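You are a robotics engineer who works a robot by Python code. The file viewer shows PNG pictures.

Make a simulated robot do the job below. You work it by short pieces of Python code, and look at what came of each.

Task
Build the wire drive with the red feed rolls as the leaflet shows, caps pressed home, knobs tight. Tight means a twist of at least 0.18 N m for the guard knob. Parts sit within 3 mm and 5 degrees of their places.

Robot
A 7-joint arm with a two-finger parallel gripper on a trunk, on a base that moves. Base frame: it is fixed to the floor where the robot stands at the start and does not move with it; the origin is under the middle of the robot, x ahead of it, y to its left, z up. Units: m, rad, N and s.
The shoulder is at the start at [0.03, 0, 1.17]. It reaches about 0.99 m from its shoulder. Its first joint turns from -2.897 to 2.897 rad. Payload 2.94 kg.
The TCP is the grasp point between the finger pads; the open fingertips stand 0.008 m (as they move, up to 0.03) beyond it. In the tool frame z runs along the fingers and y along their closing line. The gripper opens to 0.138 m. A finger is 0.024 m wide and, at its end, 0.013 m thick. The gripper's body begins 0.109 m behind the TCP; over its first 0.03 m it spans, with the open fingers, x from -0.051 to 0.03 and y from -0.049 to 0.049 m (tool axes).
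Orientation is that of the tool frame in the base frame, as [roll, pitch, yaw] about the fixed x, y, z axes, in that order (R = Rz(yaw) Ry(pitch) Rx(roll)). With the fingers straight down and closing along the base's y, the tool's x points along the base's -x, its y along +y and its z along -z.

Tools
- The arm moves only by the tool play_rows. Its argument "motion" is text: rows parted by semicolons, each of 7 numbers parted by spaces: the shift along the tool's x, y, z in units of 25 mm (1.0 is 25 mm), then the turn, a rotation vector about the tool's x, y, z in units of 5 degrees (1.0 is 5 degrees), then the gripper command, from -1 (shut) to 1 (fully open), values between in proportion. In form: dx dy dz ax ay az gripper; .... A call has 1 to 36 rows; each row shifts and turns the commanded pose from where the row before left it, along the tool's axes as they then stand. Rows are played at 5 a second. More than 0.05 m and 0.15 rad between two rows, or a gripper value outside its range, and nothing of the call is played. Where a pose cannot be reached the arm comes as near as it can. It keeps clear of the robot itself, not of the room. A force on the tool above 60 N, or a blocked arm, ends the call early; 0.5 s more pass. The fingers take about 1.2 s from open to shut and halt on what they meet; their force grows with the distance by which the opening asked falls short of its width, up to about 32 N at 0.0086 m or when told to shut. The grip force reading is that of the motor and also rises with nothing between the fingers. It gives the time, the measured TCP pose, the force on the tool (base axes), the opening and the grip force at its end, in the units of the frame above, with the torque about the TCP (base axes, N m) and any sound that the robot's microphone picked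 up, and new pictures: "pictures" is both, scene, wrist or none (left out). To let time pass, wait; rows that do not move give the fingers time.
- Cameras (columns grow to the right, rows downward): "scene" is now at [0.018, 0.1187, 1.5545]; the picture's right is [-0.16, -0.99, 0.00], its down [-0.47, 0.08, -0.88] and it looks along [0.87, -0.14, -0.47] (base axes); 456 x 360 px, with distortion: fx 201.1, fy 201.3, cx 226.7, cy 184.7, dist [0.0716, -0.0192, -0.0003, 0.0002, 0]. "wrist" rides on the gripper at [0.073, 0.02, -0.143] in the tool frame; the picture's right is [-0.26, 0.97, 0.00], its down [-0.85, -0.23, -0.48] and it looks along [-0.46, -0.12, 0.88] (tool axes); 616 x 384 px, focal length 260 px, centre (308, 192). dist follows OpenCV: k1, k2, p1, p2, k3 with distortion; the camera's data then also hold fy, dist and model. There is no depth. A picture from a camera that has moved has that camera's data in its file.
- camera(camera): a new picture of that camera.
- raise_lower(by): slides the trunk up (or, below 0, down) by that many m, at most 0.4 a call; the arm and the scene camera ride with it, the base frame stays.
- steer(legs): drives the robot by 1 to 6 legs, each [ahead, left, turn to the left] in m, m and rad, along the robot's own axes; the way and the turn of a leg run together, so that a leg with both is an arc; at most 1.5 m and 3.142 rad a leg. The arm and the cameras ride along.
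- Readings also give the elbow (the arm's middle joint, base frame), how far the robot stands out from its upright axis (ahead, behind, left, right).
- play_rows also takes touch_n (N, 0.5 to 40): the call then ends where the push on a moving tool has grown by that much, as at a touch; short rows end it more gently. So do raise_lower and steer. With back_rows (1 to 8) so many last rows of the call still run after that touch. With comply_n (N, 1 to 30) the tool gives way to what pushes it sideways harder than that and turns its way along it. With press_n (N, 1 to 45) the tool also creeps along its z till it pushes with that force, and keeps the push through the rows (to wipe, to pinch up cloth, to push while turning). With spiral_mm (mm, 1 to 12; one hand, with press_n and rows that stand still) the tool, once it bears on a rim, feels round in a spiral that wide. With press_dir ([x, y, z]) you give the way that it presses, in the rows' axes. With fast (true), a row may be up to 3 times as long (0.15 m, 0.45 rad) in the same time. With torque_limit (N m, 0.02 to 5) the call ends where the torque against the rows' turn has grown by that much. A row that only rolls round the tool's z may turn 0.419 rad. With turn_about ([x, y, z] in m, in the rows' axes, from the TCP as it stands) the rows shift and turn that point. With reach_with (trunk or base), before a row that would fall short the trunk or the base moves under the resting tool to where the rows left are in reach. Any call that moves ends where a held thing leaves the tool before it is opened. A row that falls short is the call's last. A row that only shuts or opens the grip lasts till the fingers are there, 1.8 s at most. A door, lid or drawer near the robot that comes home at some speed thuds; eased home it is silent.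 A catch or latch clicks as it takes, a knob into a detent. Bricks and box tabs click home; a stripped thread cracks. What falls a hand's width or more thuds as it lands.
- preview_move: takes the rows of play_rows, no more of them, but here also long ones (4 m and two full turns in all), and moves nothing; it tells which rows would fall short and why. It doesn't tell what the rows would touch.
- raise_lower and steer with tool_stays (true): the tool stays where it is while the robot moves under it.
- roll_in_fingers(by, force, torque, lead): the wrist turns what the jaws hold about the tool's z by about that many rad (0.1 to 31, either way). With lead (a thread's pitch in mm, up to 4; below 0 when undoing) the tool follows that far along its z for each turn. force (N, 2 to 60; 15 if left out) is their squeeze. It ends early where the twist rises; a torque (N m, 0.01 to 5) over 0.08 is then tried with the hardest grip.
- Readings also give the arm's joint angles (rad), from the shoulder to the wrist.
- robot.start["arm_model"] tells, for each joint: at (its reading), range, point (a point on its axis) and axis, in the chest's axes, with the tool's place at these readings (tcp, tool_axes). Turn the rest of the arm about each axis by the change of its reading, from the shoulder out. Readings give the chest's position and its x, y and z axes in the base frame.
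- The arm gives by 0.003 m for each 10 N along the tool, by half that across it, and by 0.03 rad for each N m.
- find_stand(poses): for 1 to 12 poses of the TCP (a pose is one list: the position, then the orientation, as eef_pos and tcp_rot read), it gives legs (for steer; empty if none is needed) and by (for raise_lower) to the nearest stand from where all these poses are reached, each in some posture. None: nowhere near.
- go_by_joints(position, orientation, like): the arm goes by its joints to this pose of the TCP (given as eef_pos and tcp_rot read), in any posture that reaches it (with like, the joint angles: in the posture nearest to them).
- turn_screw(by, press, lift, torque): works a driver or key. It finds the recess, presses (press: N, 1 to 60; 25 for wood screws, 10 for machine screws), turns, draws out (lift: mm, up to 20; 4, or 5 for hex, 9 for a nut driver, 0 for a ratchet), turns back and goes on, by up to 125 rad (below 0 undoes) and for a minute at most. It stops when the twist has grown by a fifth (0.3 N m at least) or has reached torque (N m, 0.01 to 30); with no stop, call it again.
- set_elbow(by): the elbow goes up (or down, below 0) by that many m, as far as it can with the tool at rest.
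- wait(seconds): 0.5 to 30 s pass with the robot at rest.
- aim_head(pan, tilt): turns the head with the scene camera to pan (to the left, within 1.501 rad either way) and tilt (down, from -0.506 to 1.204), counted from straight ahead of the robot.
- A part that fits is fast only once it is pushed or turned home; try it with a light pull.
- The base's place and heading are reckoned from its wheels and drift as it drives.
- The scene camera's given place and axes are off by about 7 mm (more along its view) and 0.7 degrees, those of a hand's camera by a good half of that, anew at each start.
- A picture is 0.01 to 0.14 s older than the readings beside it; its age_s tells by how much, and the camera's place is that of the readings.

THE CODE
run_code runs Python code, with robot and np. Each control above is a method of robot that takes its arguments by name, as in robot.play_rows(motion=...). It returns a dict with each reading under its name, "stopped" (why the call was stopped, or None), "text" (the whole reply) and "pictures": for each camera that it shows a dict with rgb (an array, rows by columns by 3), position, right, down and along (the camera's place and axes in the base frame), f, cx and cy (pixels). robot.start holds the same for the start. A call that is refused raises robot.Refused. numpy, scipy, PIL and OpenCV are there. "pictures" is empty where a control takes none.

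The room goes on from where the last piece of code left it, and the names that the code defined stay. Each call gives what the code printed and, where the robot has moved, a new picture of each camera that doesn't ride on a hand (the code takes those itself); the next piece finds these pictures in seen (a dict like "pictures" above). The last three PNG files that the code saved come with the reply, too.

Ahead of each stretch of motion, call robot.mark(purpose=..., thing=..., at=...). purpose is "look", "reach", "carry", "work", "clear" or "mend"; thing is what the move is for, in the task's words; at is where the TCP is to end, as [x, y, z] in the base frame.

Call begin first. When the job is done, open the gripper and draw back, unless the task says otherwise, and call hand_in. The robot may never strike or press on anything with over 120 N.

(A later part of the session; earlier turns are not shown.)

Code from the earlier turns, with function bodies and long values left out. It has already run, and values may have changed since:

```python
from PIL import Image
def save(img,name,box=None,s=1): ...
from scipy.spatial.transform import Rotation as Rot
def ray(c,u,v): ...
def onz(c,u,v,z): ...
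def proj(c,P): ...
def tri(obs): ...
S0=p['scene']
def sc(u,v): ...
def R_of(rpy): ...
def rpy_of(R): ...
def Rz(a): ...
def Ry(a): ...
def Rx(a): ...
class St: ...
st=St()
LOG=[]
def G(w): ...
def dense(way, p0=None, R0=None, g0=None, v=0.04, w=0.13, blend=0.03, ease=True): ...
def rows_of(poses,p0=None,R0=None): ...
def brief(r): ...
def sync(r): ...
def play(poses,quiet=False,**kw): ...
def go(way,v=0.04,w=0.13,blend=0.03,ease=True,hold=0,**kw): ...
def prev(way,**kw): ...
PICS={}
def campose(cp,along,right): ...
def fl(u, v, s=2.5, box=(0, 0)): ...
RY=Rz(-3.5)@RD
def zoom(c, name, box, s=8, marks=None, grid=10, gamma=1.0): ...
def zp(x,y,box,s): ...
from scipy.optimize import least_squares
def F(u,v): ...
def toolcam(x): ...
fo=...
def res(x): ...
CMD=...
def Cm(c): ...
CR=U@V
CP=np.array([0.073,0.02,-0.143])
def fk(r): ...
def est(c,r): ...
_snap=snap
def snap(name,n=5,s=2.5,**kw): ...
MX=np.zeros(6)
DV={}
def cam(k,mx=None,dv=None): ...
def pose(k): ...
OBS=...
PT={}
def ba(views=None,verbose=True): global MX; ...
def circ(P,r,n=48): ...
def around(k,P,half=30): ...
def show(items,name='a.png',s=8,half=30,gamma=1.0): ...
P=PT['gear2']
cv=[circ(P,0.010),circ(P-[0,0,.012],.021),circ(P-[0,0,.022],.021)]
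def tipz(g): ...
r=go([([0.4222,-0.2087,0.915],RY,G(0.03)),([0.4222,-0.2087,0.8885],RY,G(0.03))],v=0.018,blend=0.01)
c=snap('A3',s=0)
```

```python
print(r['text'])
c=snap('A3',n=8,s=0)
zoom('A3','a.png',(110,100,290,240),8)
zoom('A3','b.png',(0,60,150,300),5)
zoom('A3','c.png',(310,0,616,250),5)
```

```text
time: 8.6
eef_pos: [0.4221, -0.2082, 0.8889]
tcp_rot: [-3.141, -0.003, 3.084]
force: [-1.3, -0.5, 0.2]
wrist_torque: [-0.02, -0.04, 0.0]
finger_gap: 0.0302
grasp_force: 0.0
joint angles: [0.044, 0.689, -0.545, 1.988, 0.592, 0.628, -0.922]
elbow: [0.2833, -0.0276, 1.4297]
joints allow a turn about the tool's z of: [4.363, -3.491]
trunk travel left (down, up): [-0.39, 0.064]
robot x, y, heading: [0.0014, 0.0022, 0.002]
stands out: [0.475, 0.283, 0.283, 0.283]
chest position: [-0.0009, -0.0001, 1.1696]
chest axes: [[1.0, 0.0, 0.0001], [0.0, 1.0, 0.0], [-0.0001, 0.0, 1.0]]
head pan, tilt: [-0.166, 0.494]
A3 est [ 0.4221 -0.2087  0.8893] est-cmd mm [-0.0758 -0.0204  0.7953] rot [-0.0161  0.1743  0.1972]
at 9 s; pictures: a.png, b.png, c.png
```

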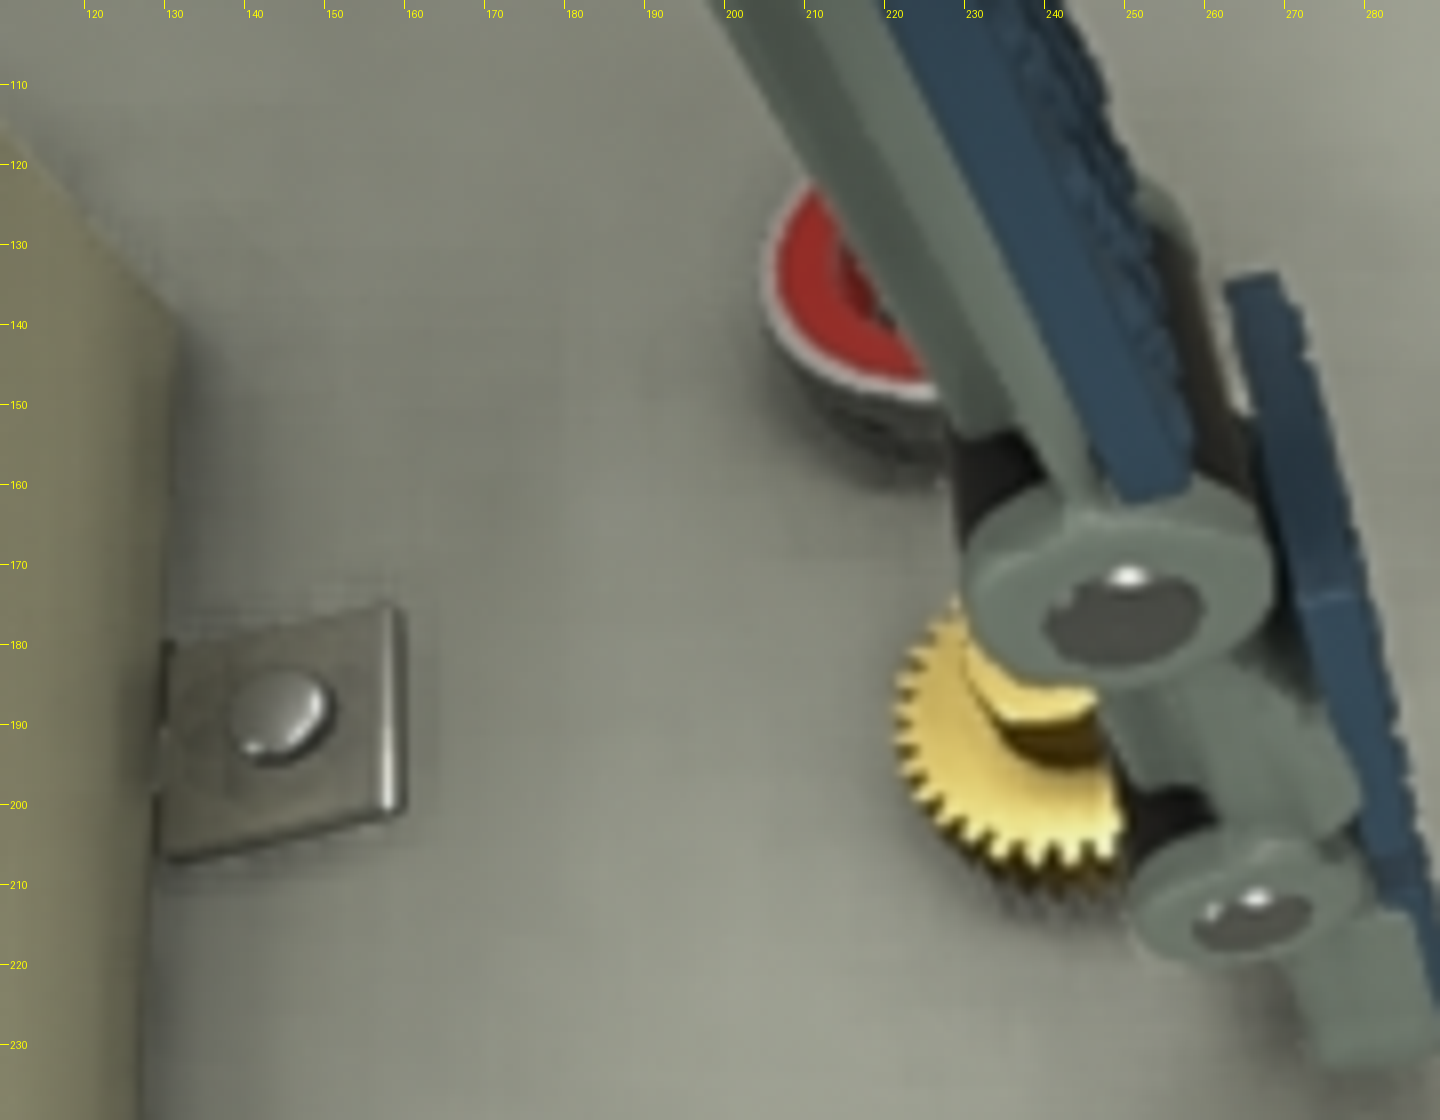

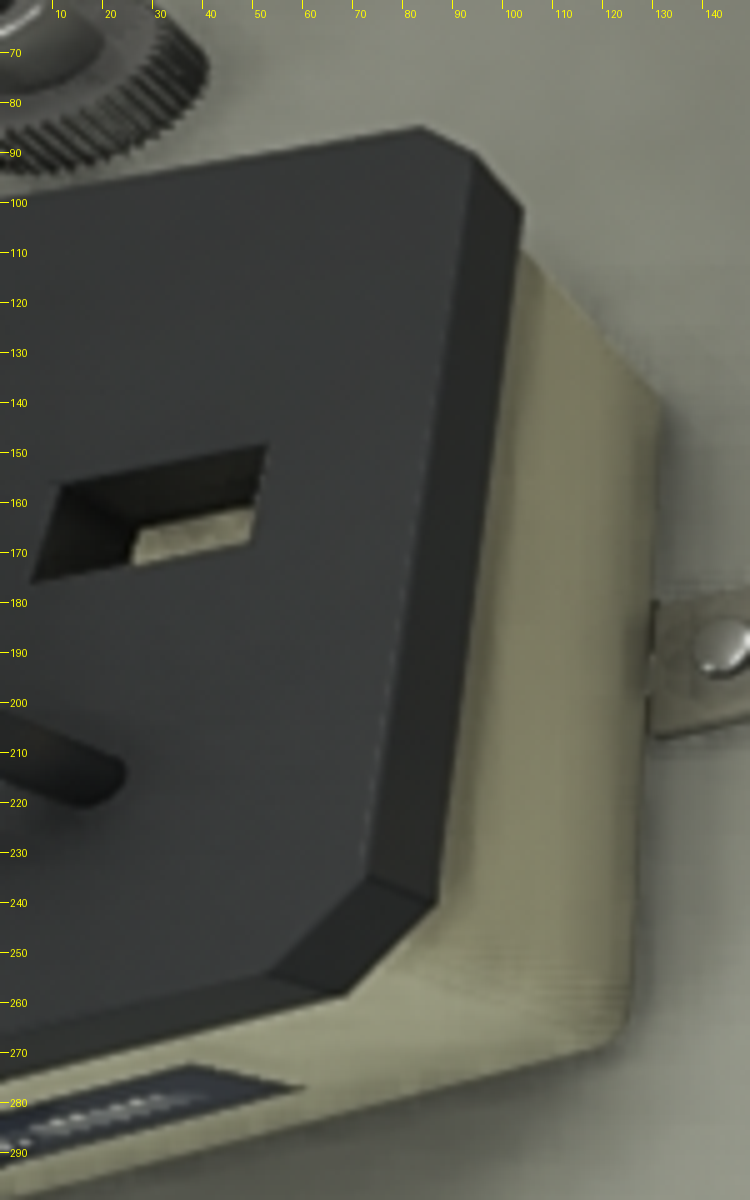

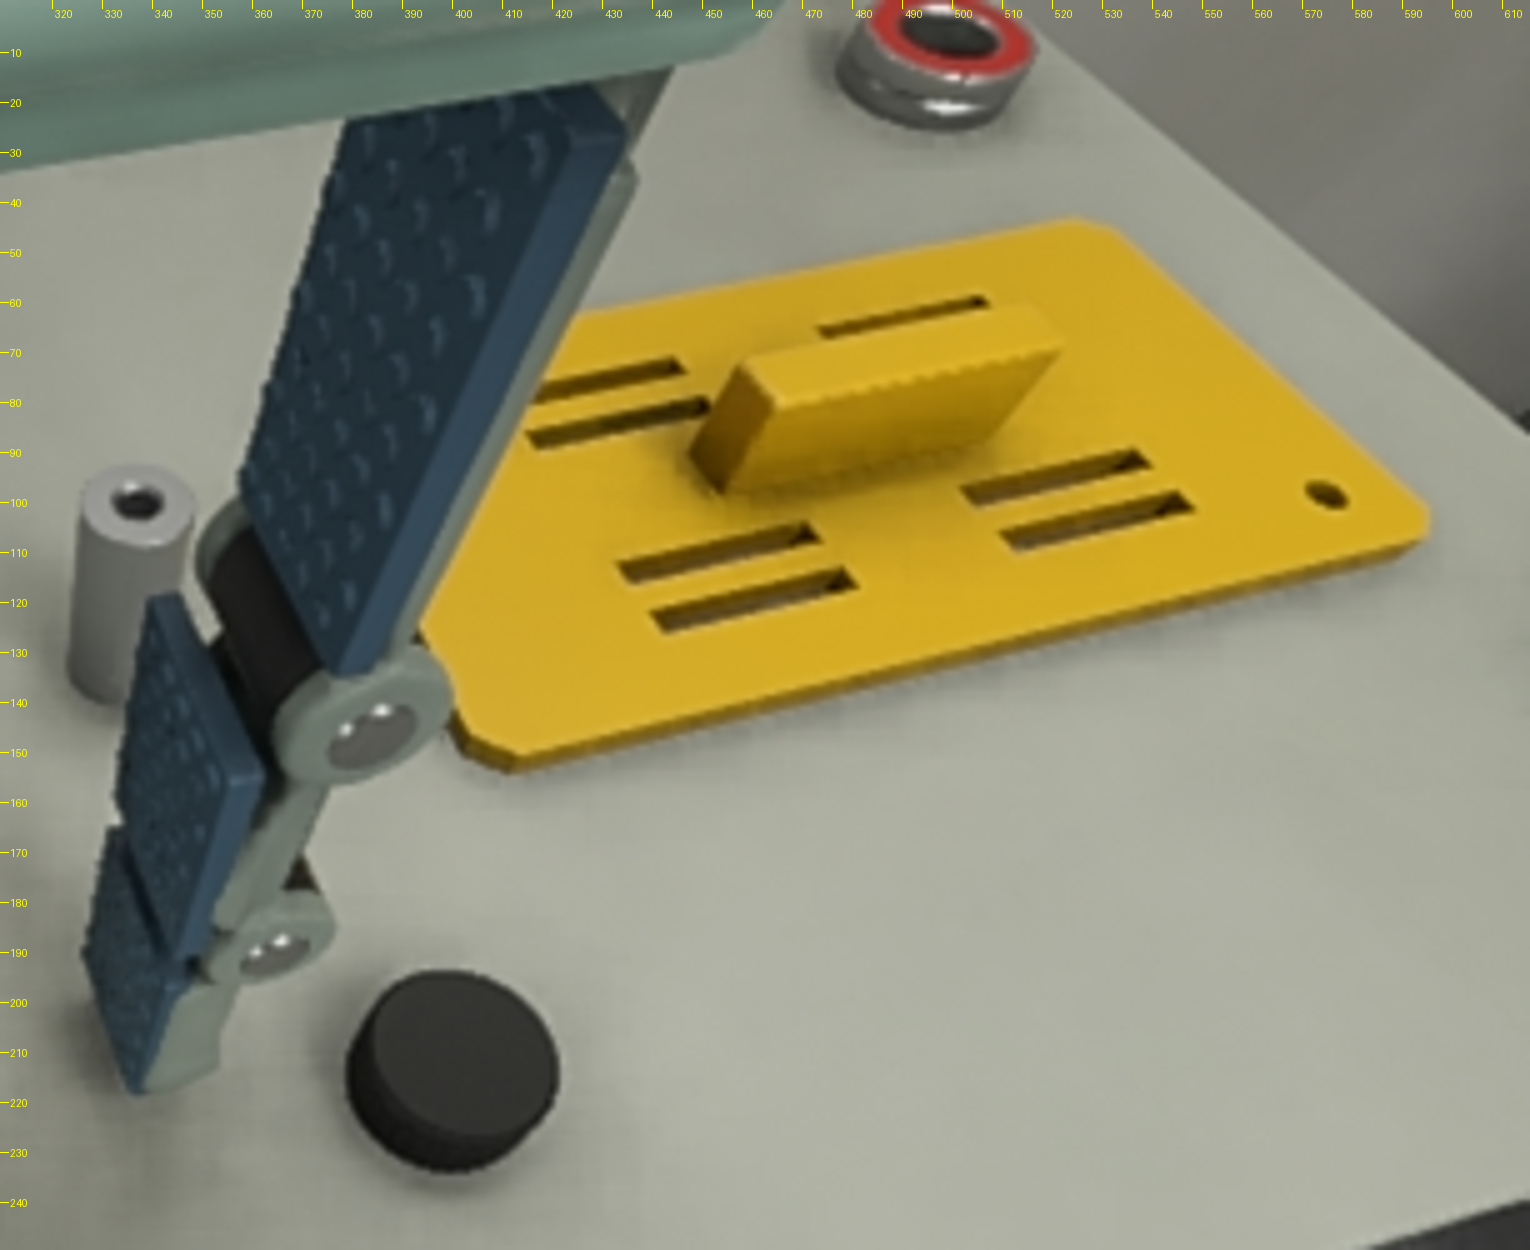

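```python
def zf(x,y,box,s): return (x/s-.5+box[0],y/s-.5+box[1])
b1,b2,b3=(110,100),(0,60),(310,0)
OBS['A3']=dict(brB=zf(405,603,b1,8),brF=zf(405,812,b1,8),sRBL=zf(61,485,b2,5),sRBR=zf(268,443,b2,5),sRFR=zf(250,542,b2,5),sRFL=zf(30,584,b2,5),cBRa=zf(421,126,b2,5),cBRb=zf(475,153,b2,5),cFRa=zf(366,873,b2,5),
 sp1=zf(138,503,b3,5),cap1=zf(467,1053,b3,5),gs1=zf(664,635,b3,5),gs2=zf(860,586,b3,5),gh2=zf(1327,494,b3,5),red2=zf(950,37,b3,5))
OBS['A2']['cFRa']=zf(695,749,(0,130),5)
fo+= [(0.0302,1,1,(292.8,229.6)),(0.0302,-1,1,(335.5,218.6)),(0.0302,-1,-1,(325.3,190.3))]
def res(x):
    c=toolcam(x); o=[]
    for g,sy,sx,uv in fo:
        o+=list((proj(c,[sx*x[8],sy*(g/2+x[9]),x[6] if g>.1 else x[7]+tipz(g)-tipz(0.0449)])[0]-F(*uv))/0.4)
    return np.array(o+list(x[:3]/0.004)+list(x[3:6]/0.007)+[(x[6]-.008)/.001,(x[8]-.012)/.001,x[9]/.001])
ba()
def fitcirc(k,pts,z,r=None):
    Q=np.array([onz(cam(k),*F(*q),z)[:2] for q in pts])
    if r is None:
        s=least_squares(lambda x:np.linalg.norm(Q-x[:2],axis=1)-x[2],[*Q.mean(0),0.015]); return s.x,np.abs(s.fun).max()
    s0=least_squares(lambda x:np.linalg.norm(Q-x[:2],axis=1)-x[2],[*Q.mean(0),0.015])
    s=least_squares(lambda x:np.linalg.norm(Q-x[:2],axis=1)-r,s0.x[:2]); return s.x,np.abs(s.fun).max()
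rim=[zf(x,y,b1,8) for x,y in [(950,597),(906,655),(893,713),(901,772),(932,822),(975,852),(1040,866),(1105,857)]]
print(fitcirc('A3',rim,0.857),fitcirc('A3',rim,0.857,0.0172))
```

```text
brB [ 0.4927 -0.1057  0.8495] [0.8, 0.0, 0.3]
brF [ 0.4688 -0.1043  0.8492] [0.0, 0.1, 0.1]
cBRa [ 0.5433 -0.0827  0.9029] [0.1, 0.1, 0.1]
cBRb [ 0.5347 -0.0904  0.9032] [0.2, 0.2, 0.1]
cFRa [ 0.4275 -0.0857  0.9031] [0.0, 0.0]
cap1 [ 0.4005 -0.2708  0.8609] [0.1, 0.1, 0.1]
gear2 [ 0.6155 -0.2276  0.8699] [0.2, 0.2]
gh1 [ 0.5335 -0.323   0.8549] [0.1, 0.5]
gh2 [ 0.4543 -0.4829  0.8553] [0.2, 0.2, 0.1]
gs1 [ 0.4637 -0.3458  0.8545] [0.1, 0.3, 0.2]
gs2 [ 0.462  -0.3848  0.8553] [0.0, 0.1, 0.1]
knob1 [ 0.7062 -0.2103  0.8643] [0.1, 0.1]
leafBL [0.7629 0.0121 0.8523] [0.0, 0.0]
pin [ 0.422  -0.2085  0.8684] [0.2, 0.1, 0.8]
red1 [ 0.5117 -0.1673  0.8593] [0.1, 0.4]
red2 [ 0.6015 -0.5075  0.8612] [0.2, 0.6, 0.3, 0.1]
red3 [ 0.6644 -0.3046  0.8611] [0.1, 0.6]
sRBL [ 0.4909 -0.0467  0.9023] [0.1, 0.1, 0.1]
sRBR [ 0.489  -0.0699  0.9033] [0.5, 0.0, 0.2]
sRFL [ 0.4761 -0.0465  0.9028] [0.1, 0.3, 0.3]
sRFR [ 0.4747 -0.0693  0.9028] [0.0, 0.3, 0.2]
sp1 [ 0.4907 -0.2538  0.8863] [0.0, 0.0, 0.7, 0.1]
mount [ 0.0001  0.0016  0.0051 -0.0048  0.0001 -0.0034  0.0078  0.0283  0.0118  0.0001] rms 0.48427995683056585
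{'A1': array([-0.4,  0.5,  0.2, -0.4, -0.3, -0.3]), 'A2': array([ 0.1, -0.1, -0.1,  0.8,  0.7, -0.3]), 'W0': array([ 0.3,  0. ,  0.2,  0.1, -1.2,  0.1]), 'A3': array([-0. , -0.4, -0.3, -0.1,  0.3, -0. ])}
(array([ 0.4564, -0.1684,  0.0174]), np.float64(0.0002803856348283923)) (array([ 0.4563, -0.1682]), np.float64(0.00030048352219333094))
at 9 s; pictures: none, as the robot has not moved
```

```python
robot.mark(purpose='mend',thing='brass pinion',at=[0.4563,-0.1682,0.889])
r=go([([0.4222,-0.2087,0.915],RY,None),([0.4563,-0.1682,0.918],RY,G(0.034))],v=0.022,blend=0.01)
c=snap('A4',s=0)
P=np.array([0.4563,-0.1682,0.868])
zoom('A4','a.png',(230,150,400,280),8,marks=[proj(cam('A4'),x) for x in (circ(P,.008),circ(P-[0,0,.011],.017))])
save(c['rgb'][::-1,::-1],'b.png',None,2.5)
```

```text
t=10.5 pos [ 0.4571 -0.1679  0.9203] rpy [-179.7   -0.3  176.6] F [-0.1, -0.1, -0.3] T [-0.01, -0.02, -0.02] gap 0.0339 gf 0.0 | stop: None
   >> joints allow a turn about the tool's z of: [4.189, -3.491]
A4 est [ 0.4566 -0.1683  0.9193] est-cmd mm [ 0.3488 -0.1354  1.325 ] rot [-0.2184  0.2827  0.1366]
at 10 s; pictures: scene, a.png, b.png
```

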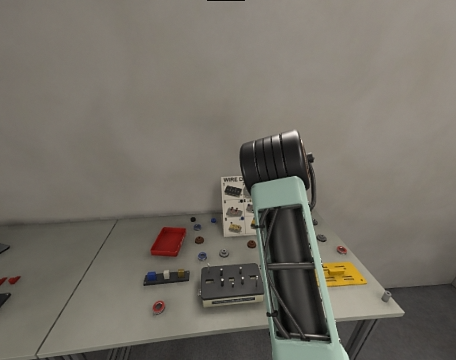

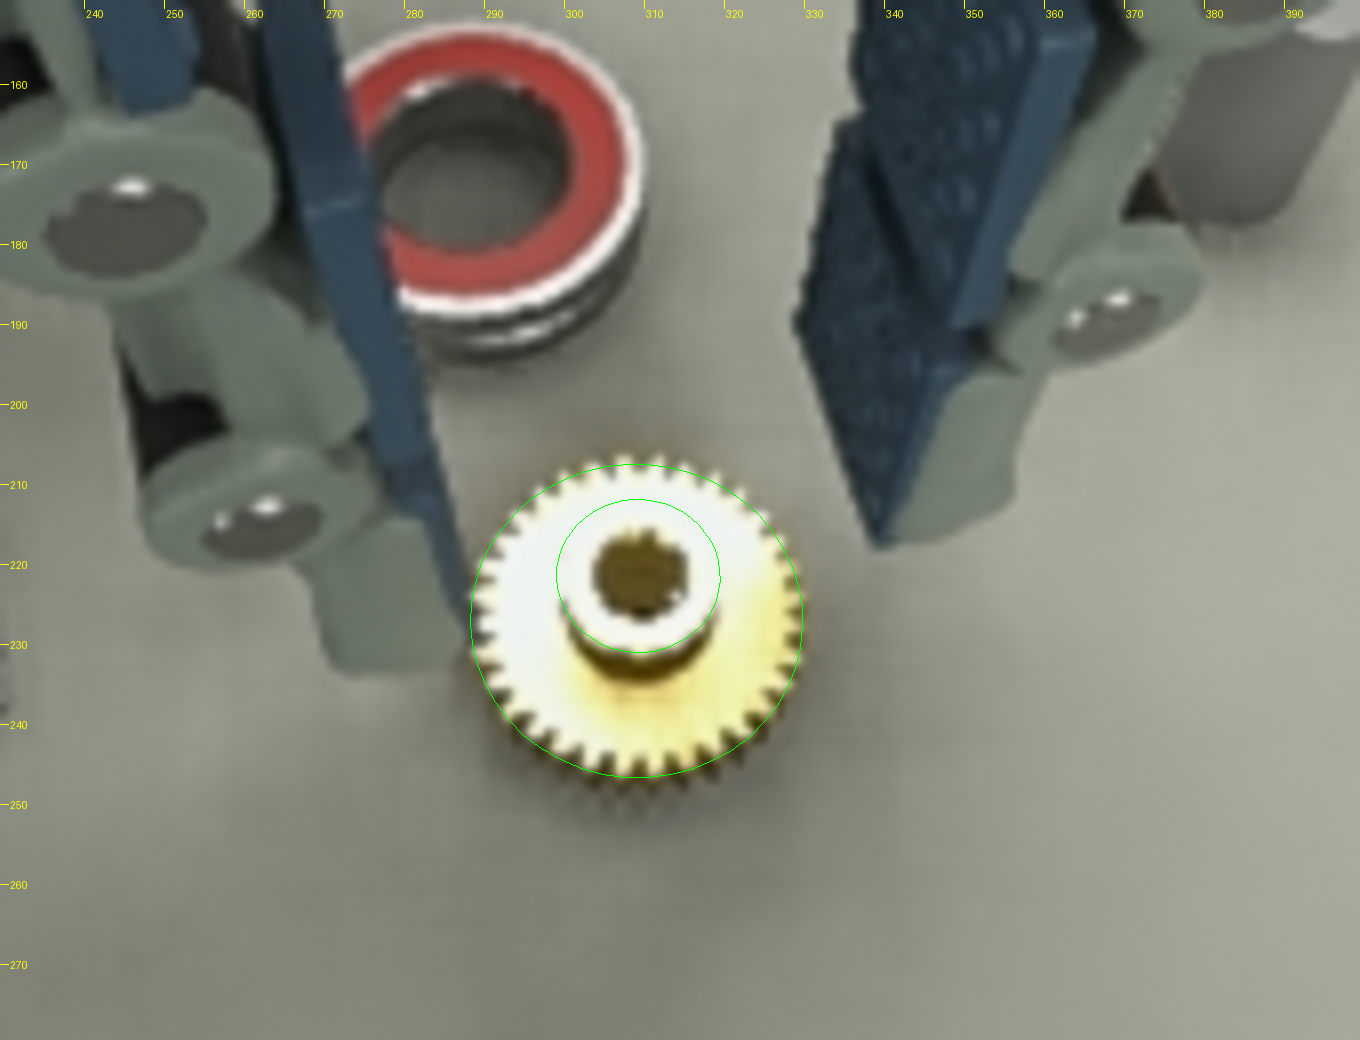

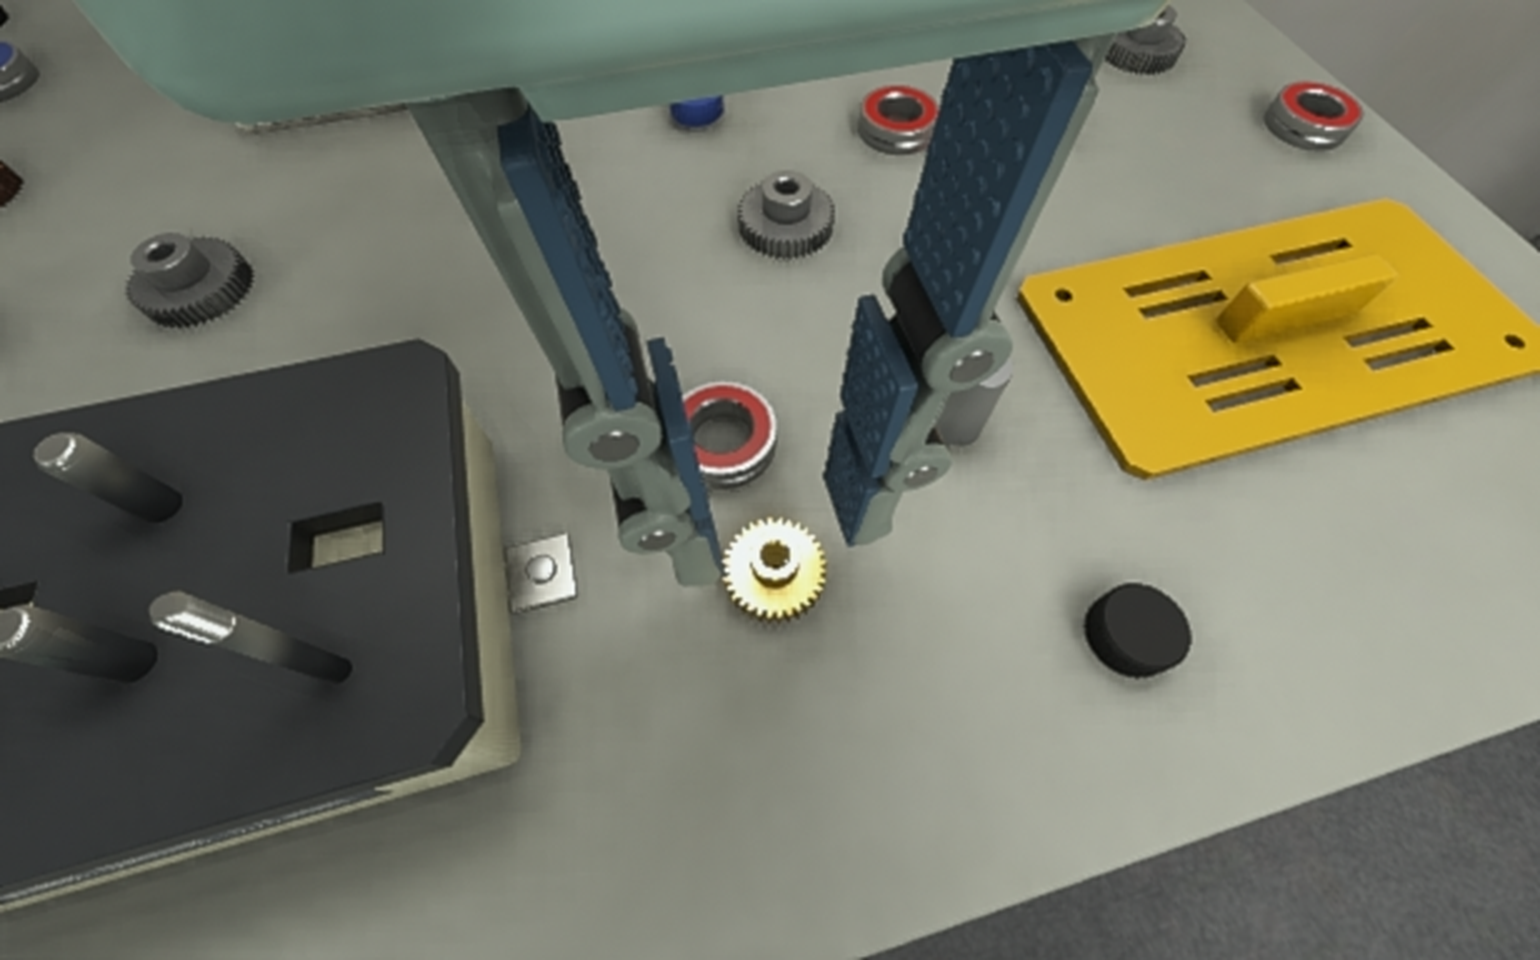

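```python
robot.mark(purpose='reach',thing='brass pinion',at=[0.4563,-0.1684,0.889])
r=go([([0.4563,-0.1684,0.8888],RY,G(0.03))],v=0.01,touch_n=4)
c=snap('A5',s=0)
zoom('A5','a.png',(230,130,400,280),6,marks=[proj(cam('A5'),x) for x in (circ(P,.008),circ(P-[0,0,.011],.017))])
```

```text
t=12.0 pos [ 0.4568 -0.1681  0.8906] rpy [-179.7   -0.3  176.6] F [-1.4, 0.9, 0.2] T [0.01, 0.01, -0.02] gap 0.0304 gf 0.1 | stop: None
   >> joints allow a turn about the tool's z of: [4.189, -3.491]
A5 est [ 0.4564 -0.1693  0.8896] est-cmd mm [ 0.0744 -0.8745  0.7936] rot [-0.2077  0.3244  0.0885]
at 12 s; pictures: scene, a.png
```

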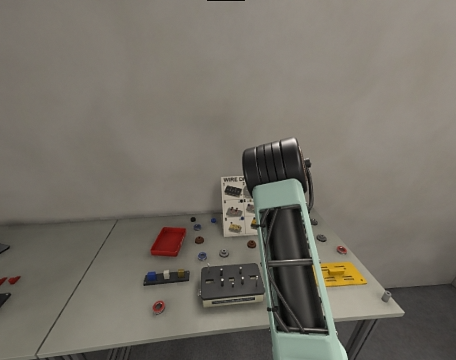

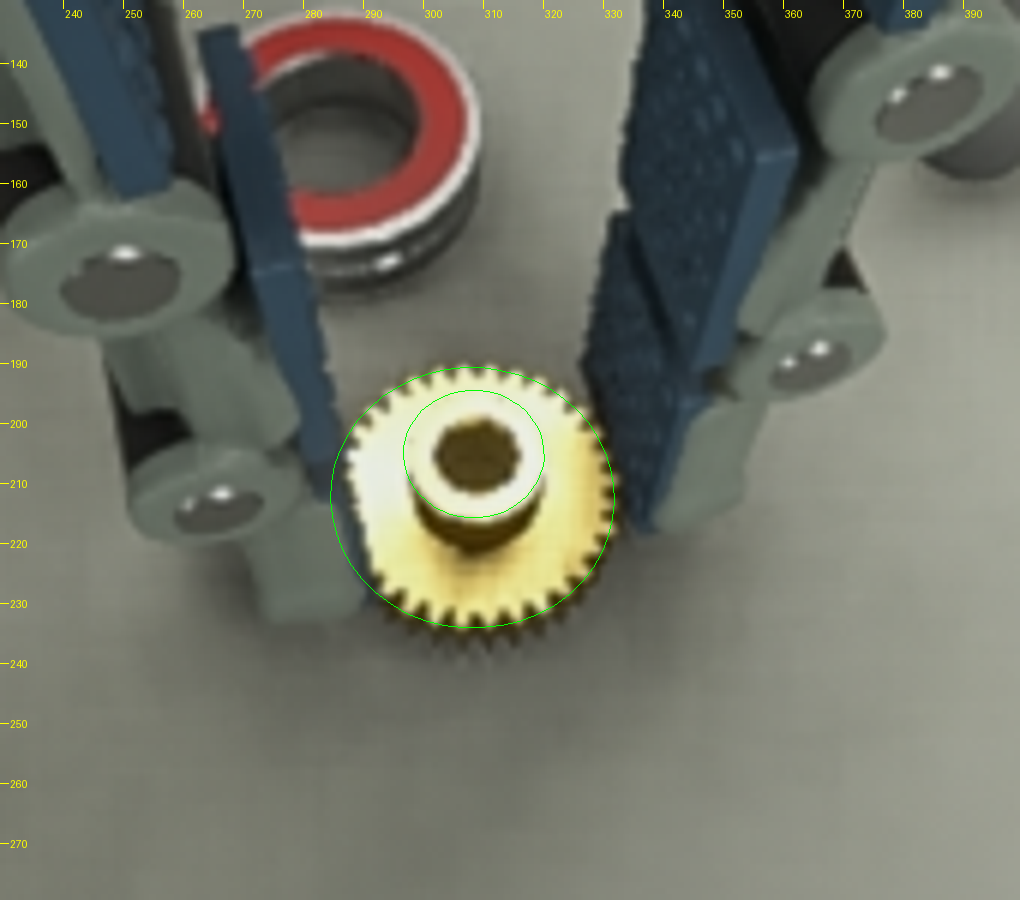

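```python
def grip(w,n=1,**kw): return play([(st.p,st.R,G(w))]*n,**kw)
r=grip(0.009)
c=snap('A6',s=0)
zoom('A6','a.png',(250,150,370,260),8,marks=[proj(cam('A6'),x) for x in (circ(P,.008),circ(P-[0,0,.011],.017))])
def f25(u,v): return ((u+.5)/2.5-.5,(v+.5)/2.5-.5)
sBR=tri([(cam('A1'),*F(*f25(531,768))),(cam('A4'),*F(*f25(57,452)))]);sFR=tri([(cam('A1'),*F(*f25(535,913))),(cam('A4'),*F(*f25(13,627)))])
print(sBR,sFR,onz(cam('A1'),*F(*f25(305,818)),sBR[0][2]))
print(tri([(cam('A1'),*F(*f25(686,943))),(cam('A4'),*F(*f25(165,608)))]))
for n,q in dict(BL=(457,547),BR=(553,539),FL=(462,597),FR=(562,589)).items(): print(n,onz(S0,*sc(*q),sBR[0][2]))
print('pin',onz(S0,*sc(514,617),0.923))
```

```text
t=12.5 pos [ 0.4568 -0.168   0.8906] rpy [-179.9    0.2  176.6] F [-0.4, 0.2, -0.4] T [0.03, -0.01, 0.03] gap 0.0163 gf 21.9 | stop: None
   >> mean force: [0.24, 0.02, -0.34]
   >> joints allow a turn about the tool's z of: [4.189, -3.491]
A6 est [ 0.4567 -0.1682  0.8897] est-cmd mm [0.4327 0.1577 0.9004] rot [-0.1975 -0.1743  0.1228]
(array([ 0.5048, -0.0157,  0.9327]), [0.00018193601245893398, 0.00018193601245894308]) (array([ 0.464 , -0.0135,  0.9318]), [0.0001443832919356622, 0.00014438329193558418]) [0.5085 0.0554 0.9327]
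(array([ 0.4465, -0.0587,  0.9535]), [0.00036124709173105193, 0.0003612470917310706])
BL [0.5223 0.0562 0.9327]
BR [ 0.5176 -0.0145  0.9327]
FL [0.4817 0.0583 0.9327]
FR [ 0.4765 -0.0114  0.9327]
pin [0.468  0.0242 0.923 ]
at 13 s; pictures: scene, a.png
```

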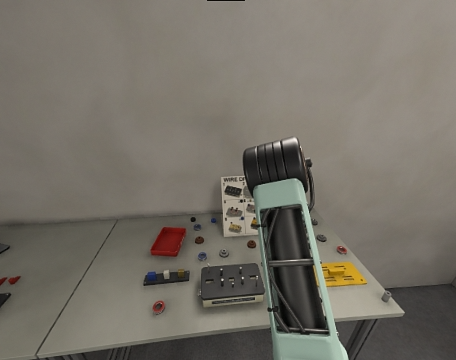

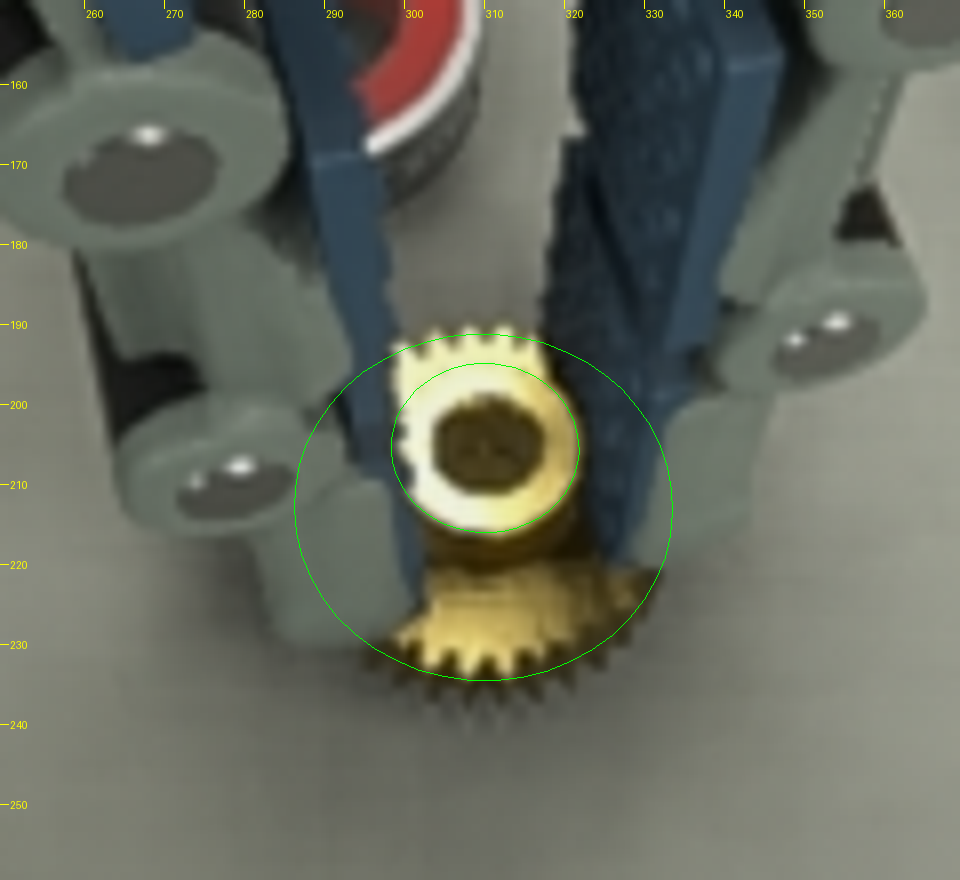

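```python
robot.mark(purpose='carry',thing='brass pinion',at=[0.455,0.023,0.945])
r=go([([0.4563,-0.1684,0.985],RY,None),([0.456,-0.085,1.025],RY,None)],v=0.035)
c=snap('B1')
r=go([([0.455,0.023,1.03],RY,None)],v=0.035)
c=snap('B2')
```

```text
t=14.3 pos [ 0.4569 -0.0838  1.0278] rpy [-179.7   -0.2  176.7] F [-0.3, 0.4, -1.3] T [-0.01, -0.02, -0.01] gap 0.0163 gf 20.6 | stop: None
   >> joints allow a turn about the tool's z of: [4.014, -2.793]
B1 est [ 0.4571 -0.0851  1.0269] est-cmd mm [ 1.056  -0.1081  1.9216] rot [-0.3052  0.1074  0.172 ]
t=15.7 pos [0.4556 0.0247 1.0315] rpy [180.   -0.1 176.4] F [-0.2, -0.7, -1.3] T [0.0, -0.01, -0.01] gap 0.0163 gf 20.9 | stop: None
   >> joints allow a turn about the tool's z of: [3.84, -3.142]
B2 est [0.4563 0.0238 1.0304] est-cmd mm [1.2631 0.7676 0.3592] rot [ 0.1112  0.0187 -0.0337]
at 16 s; pictures: scene, B1.png, B2.png
```

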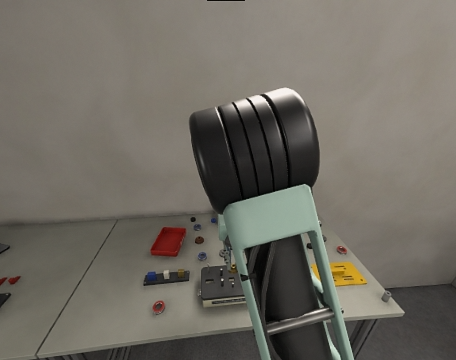

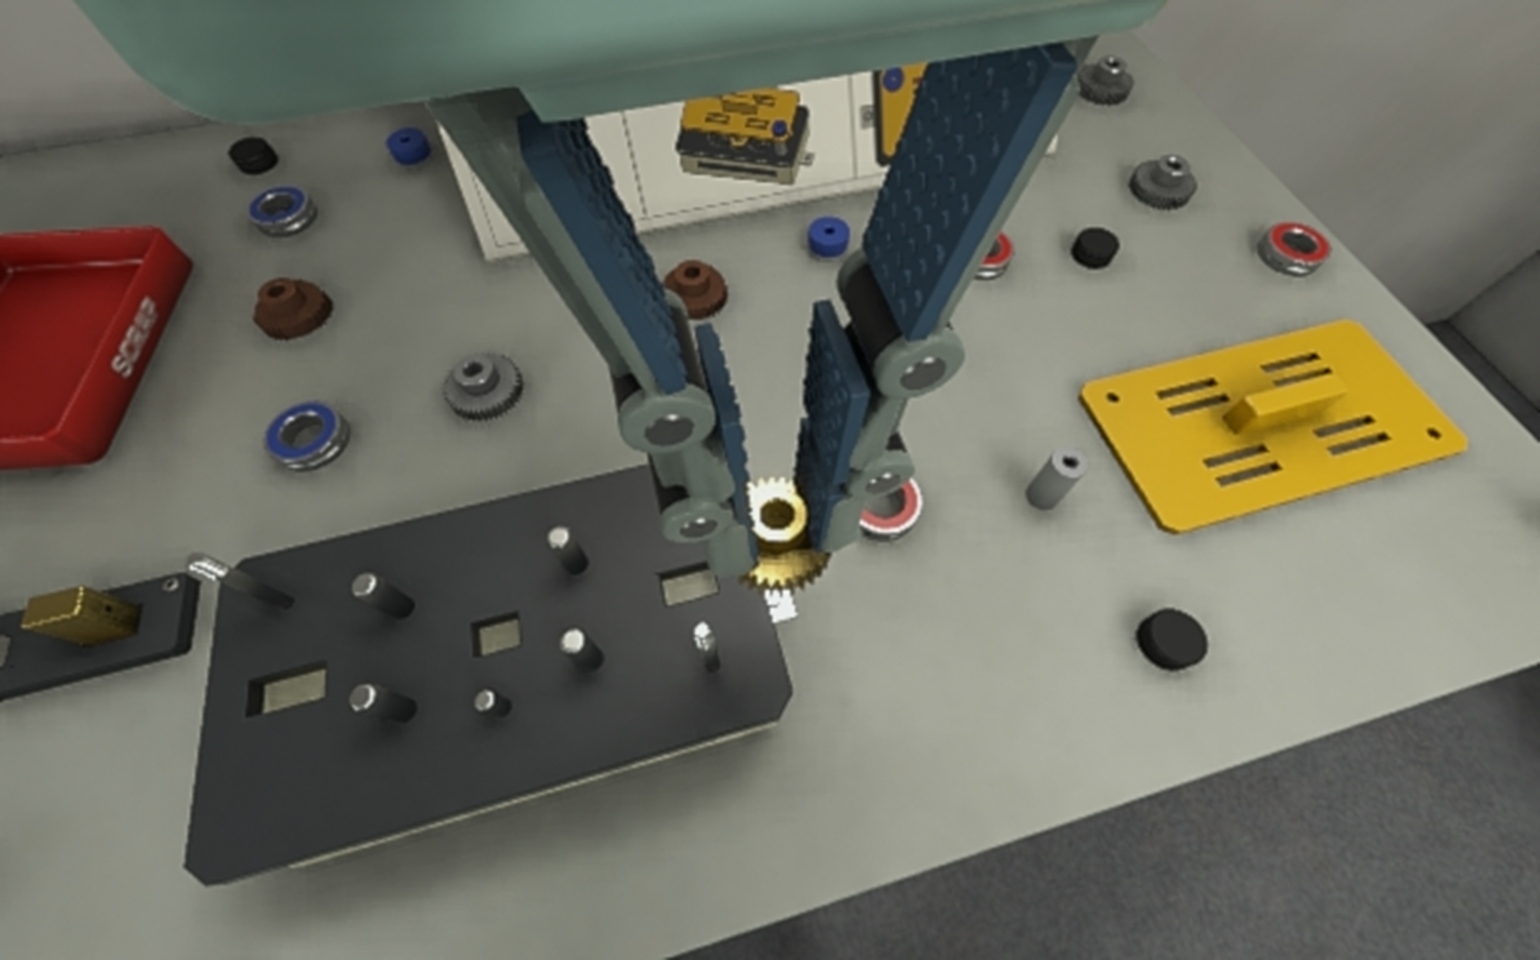

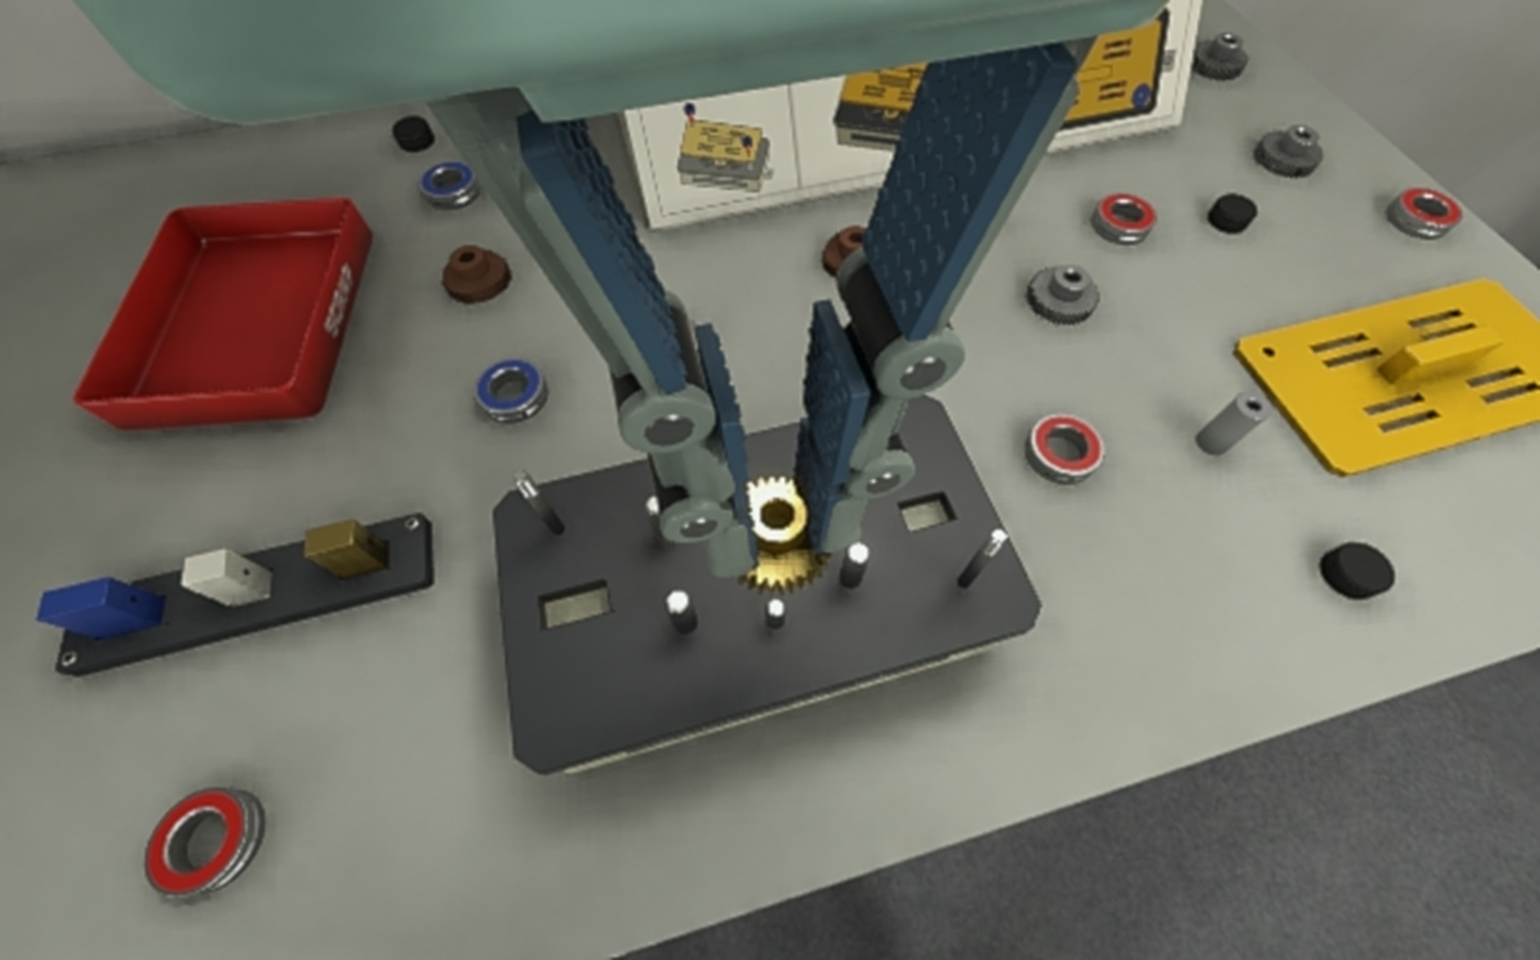

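```python
zoom('B1','a.png',(65,195,325,360),6,gamma=0.75)
zoom('B2','b.png',(190,150,425,315),6,gamma=0.75)
zoom('A1','c.png',(30,280,300,384),6,gamma=0.75)
```

```text
at 16 s; pictures: a.png, b.png, c.png
```

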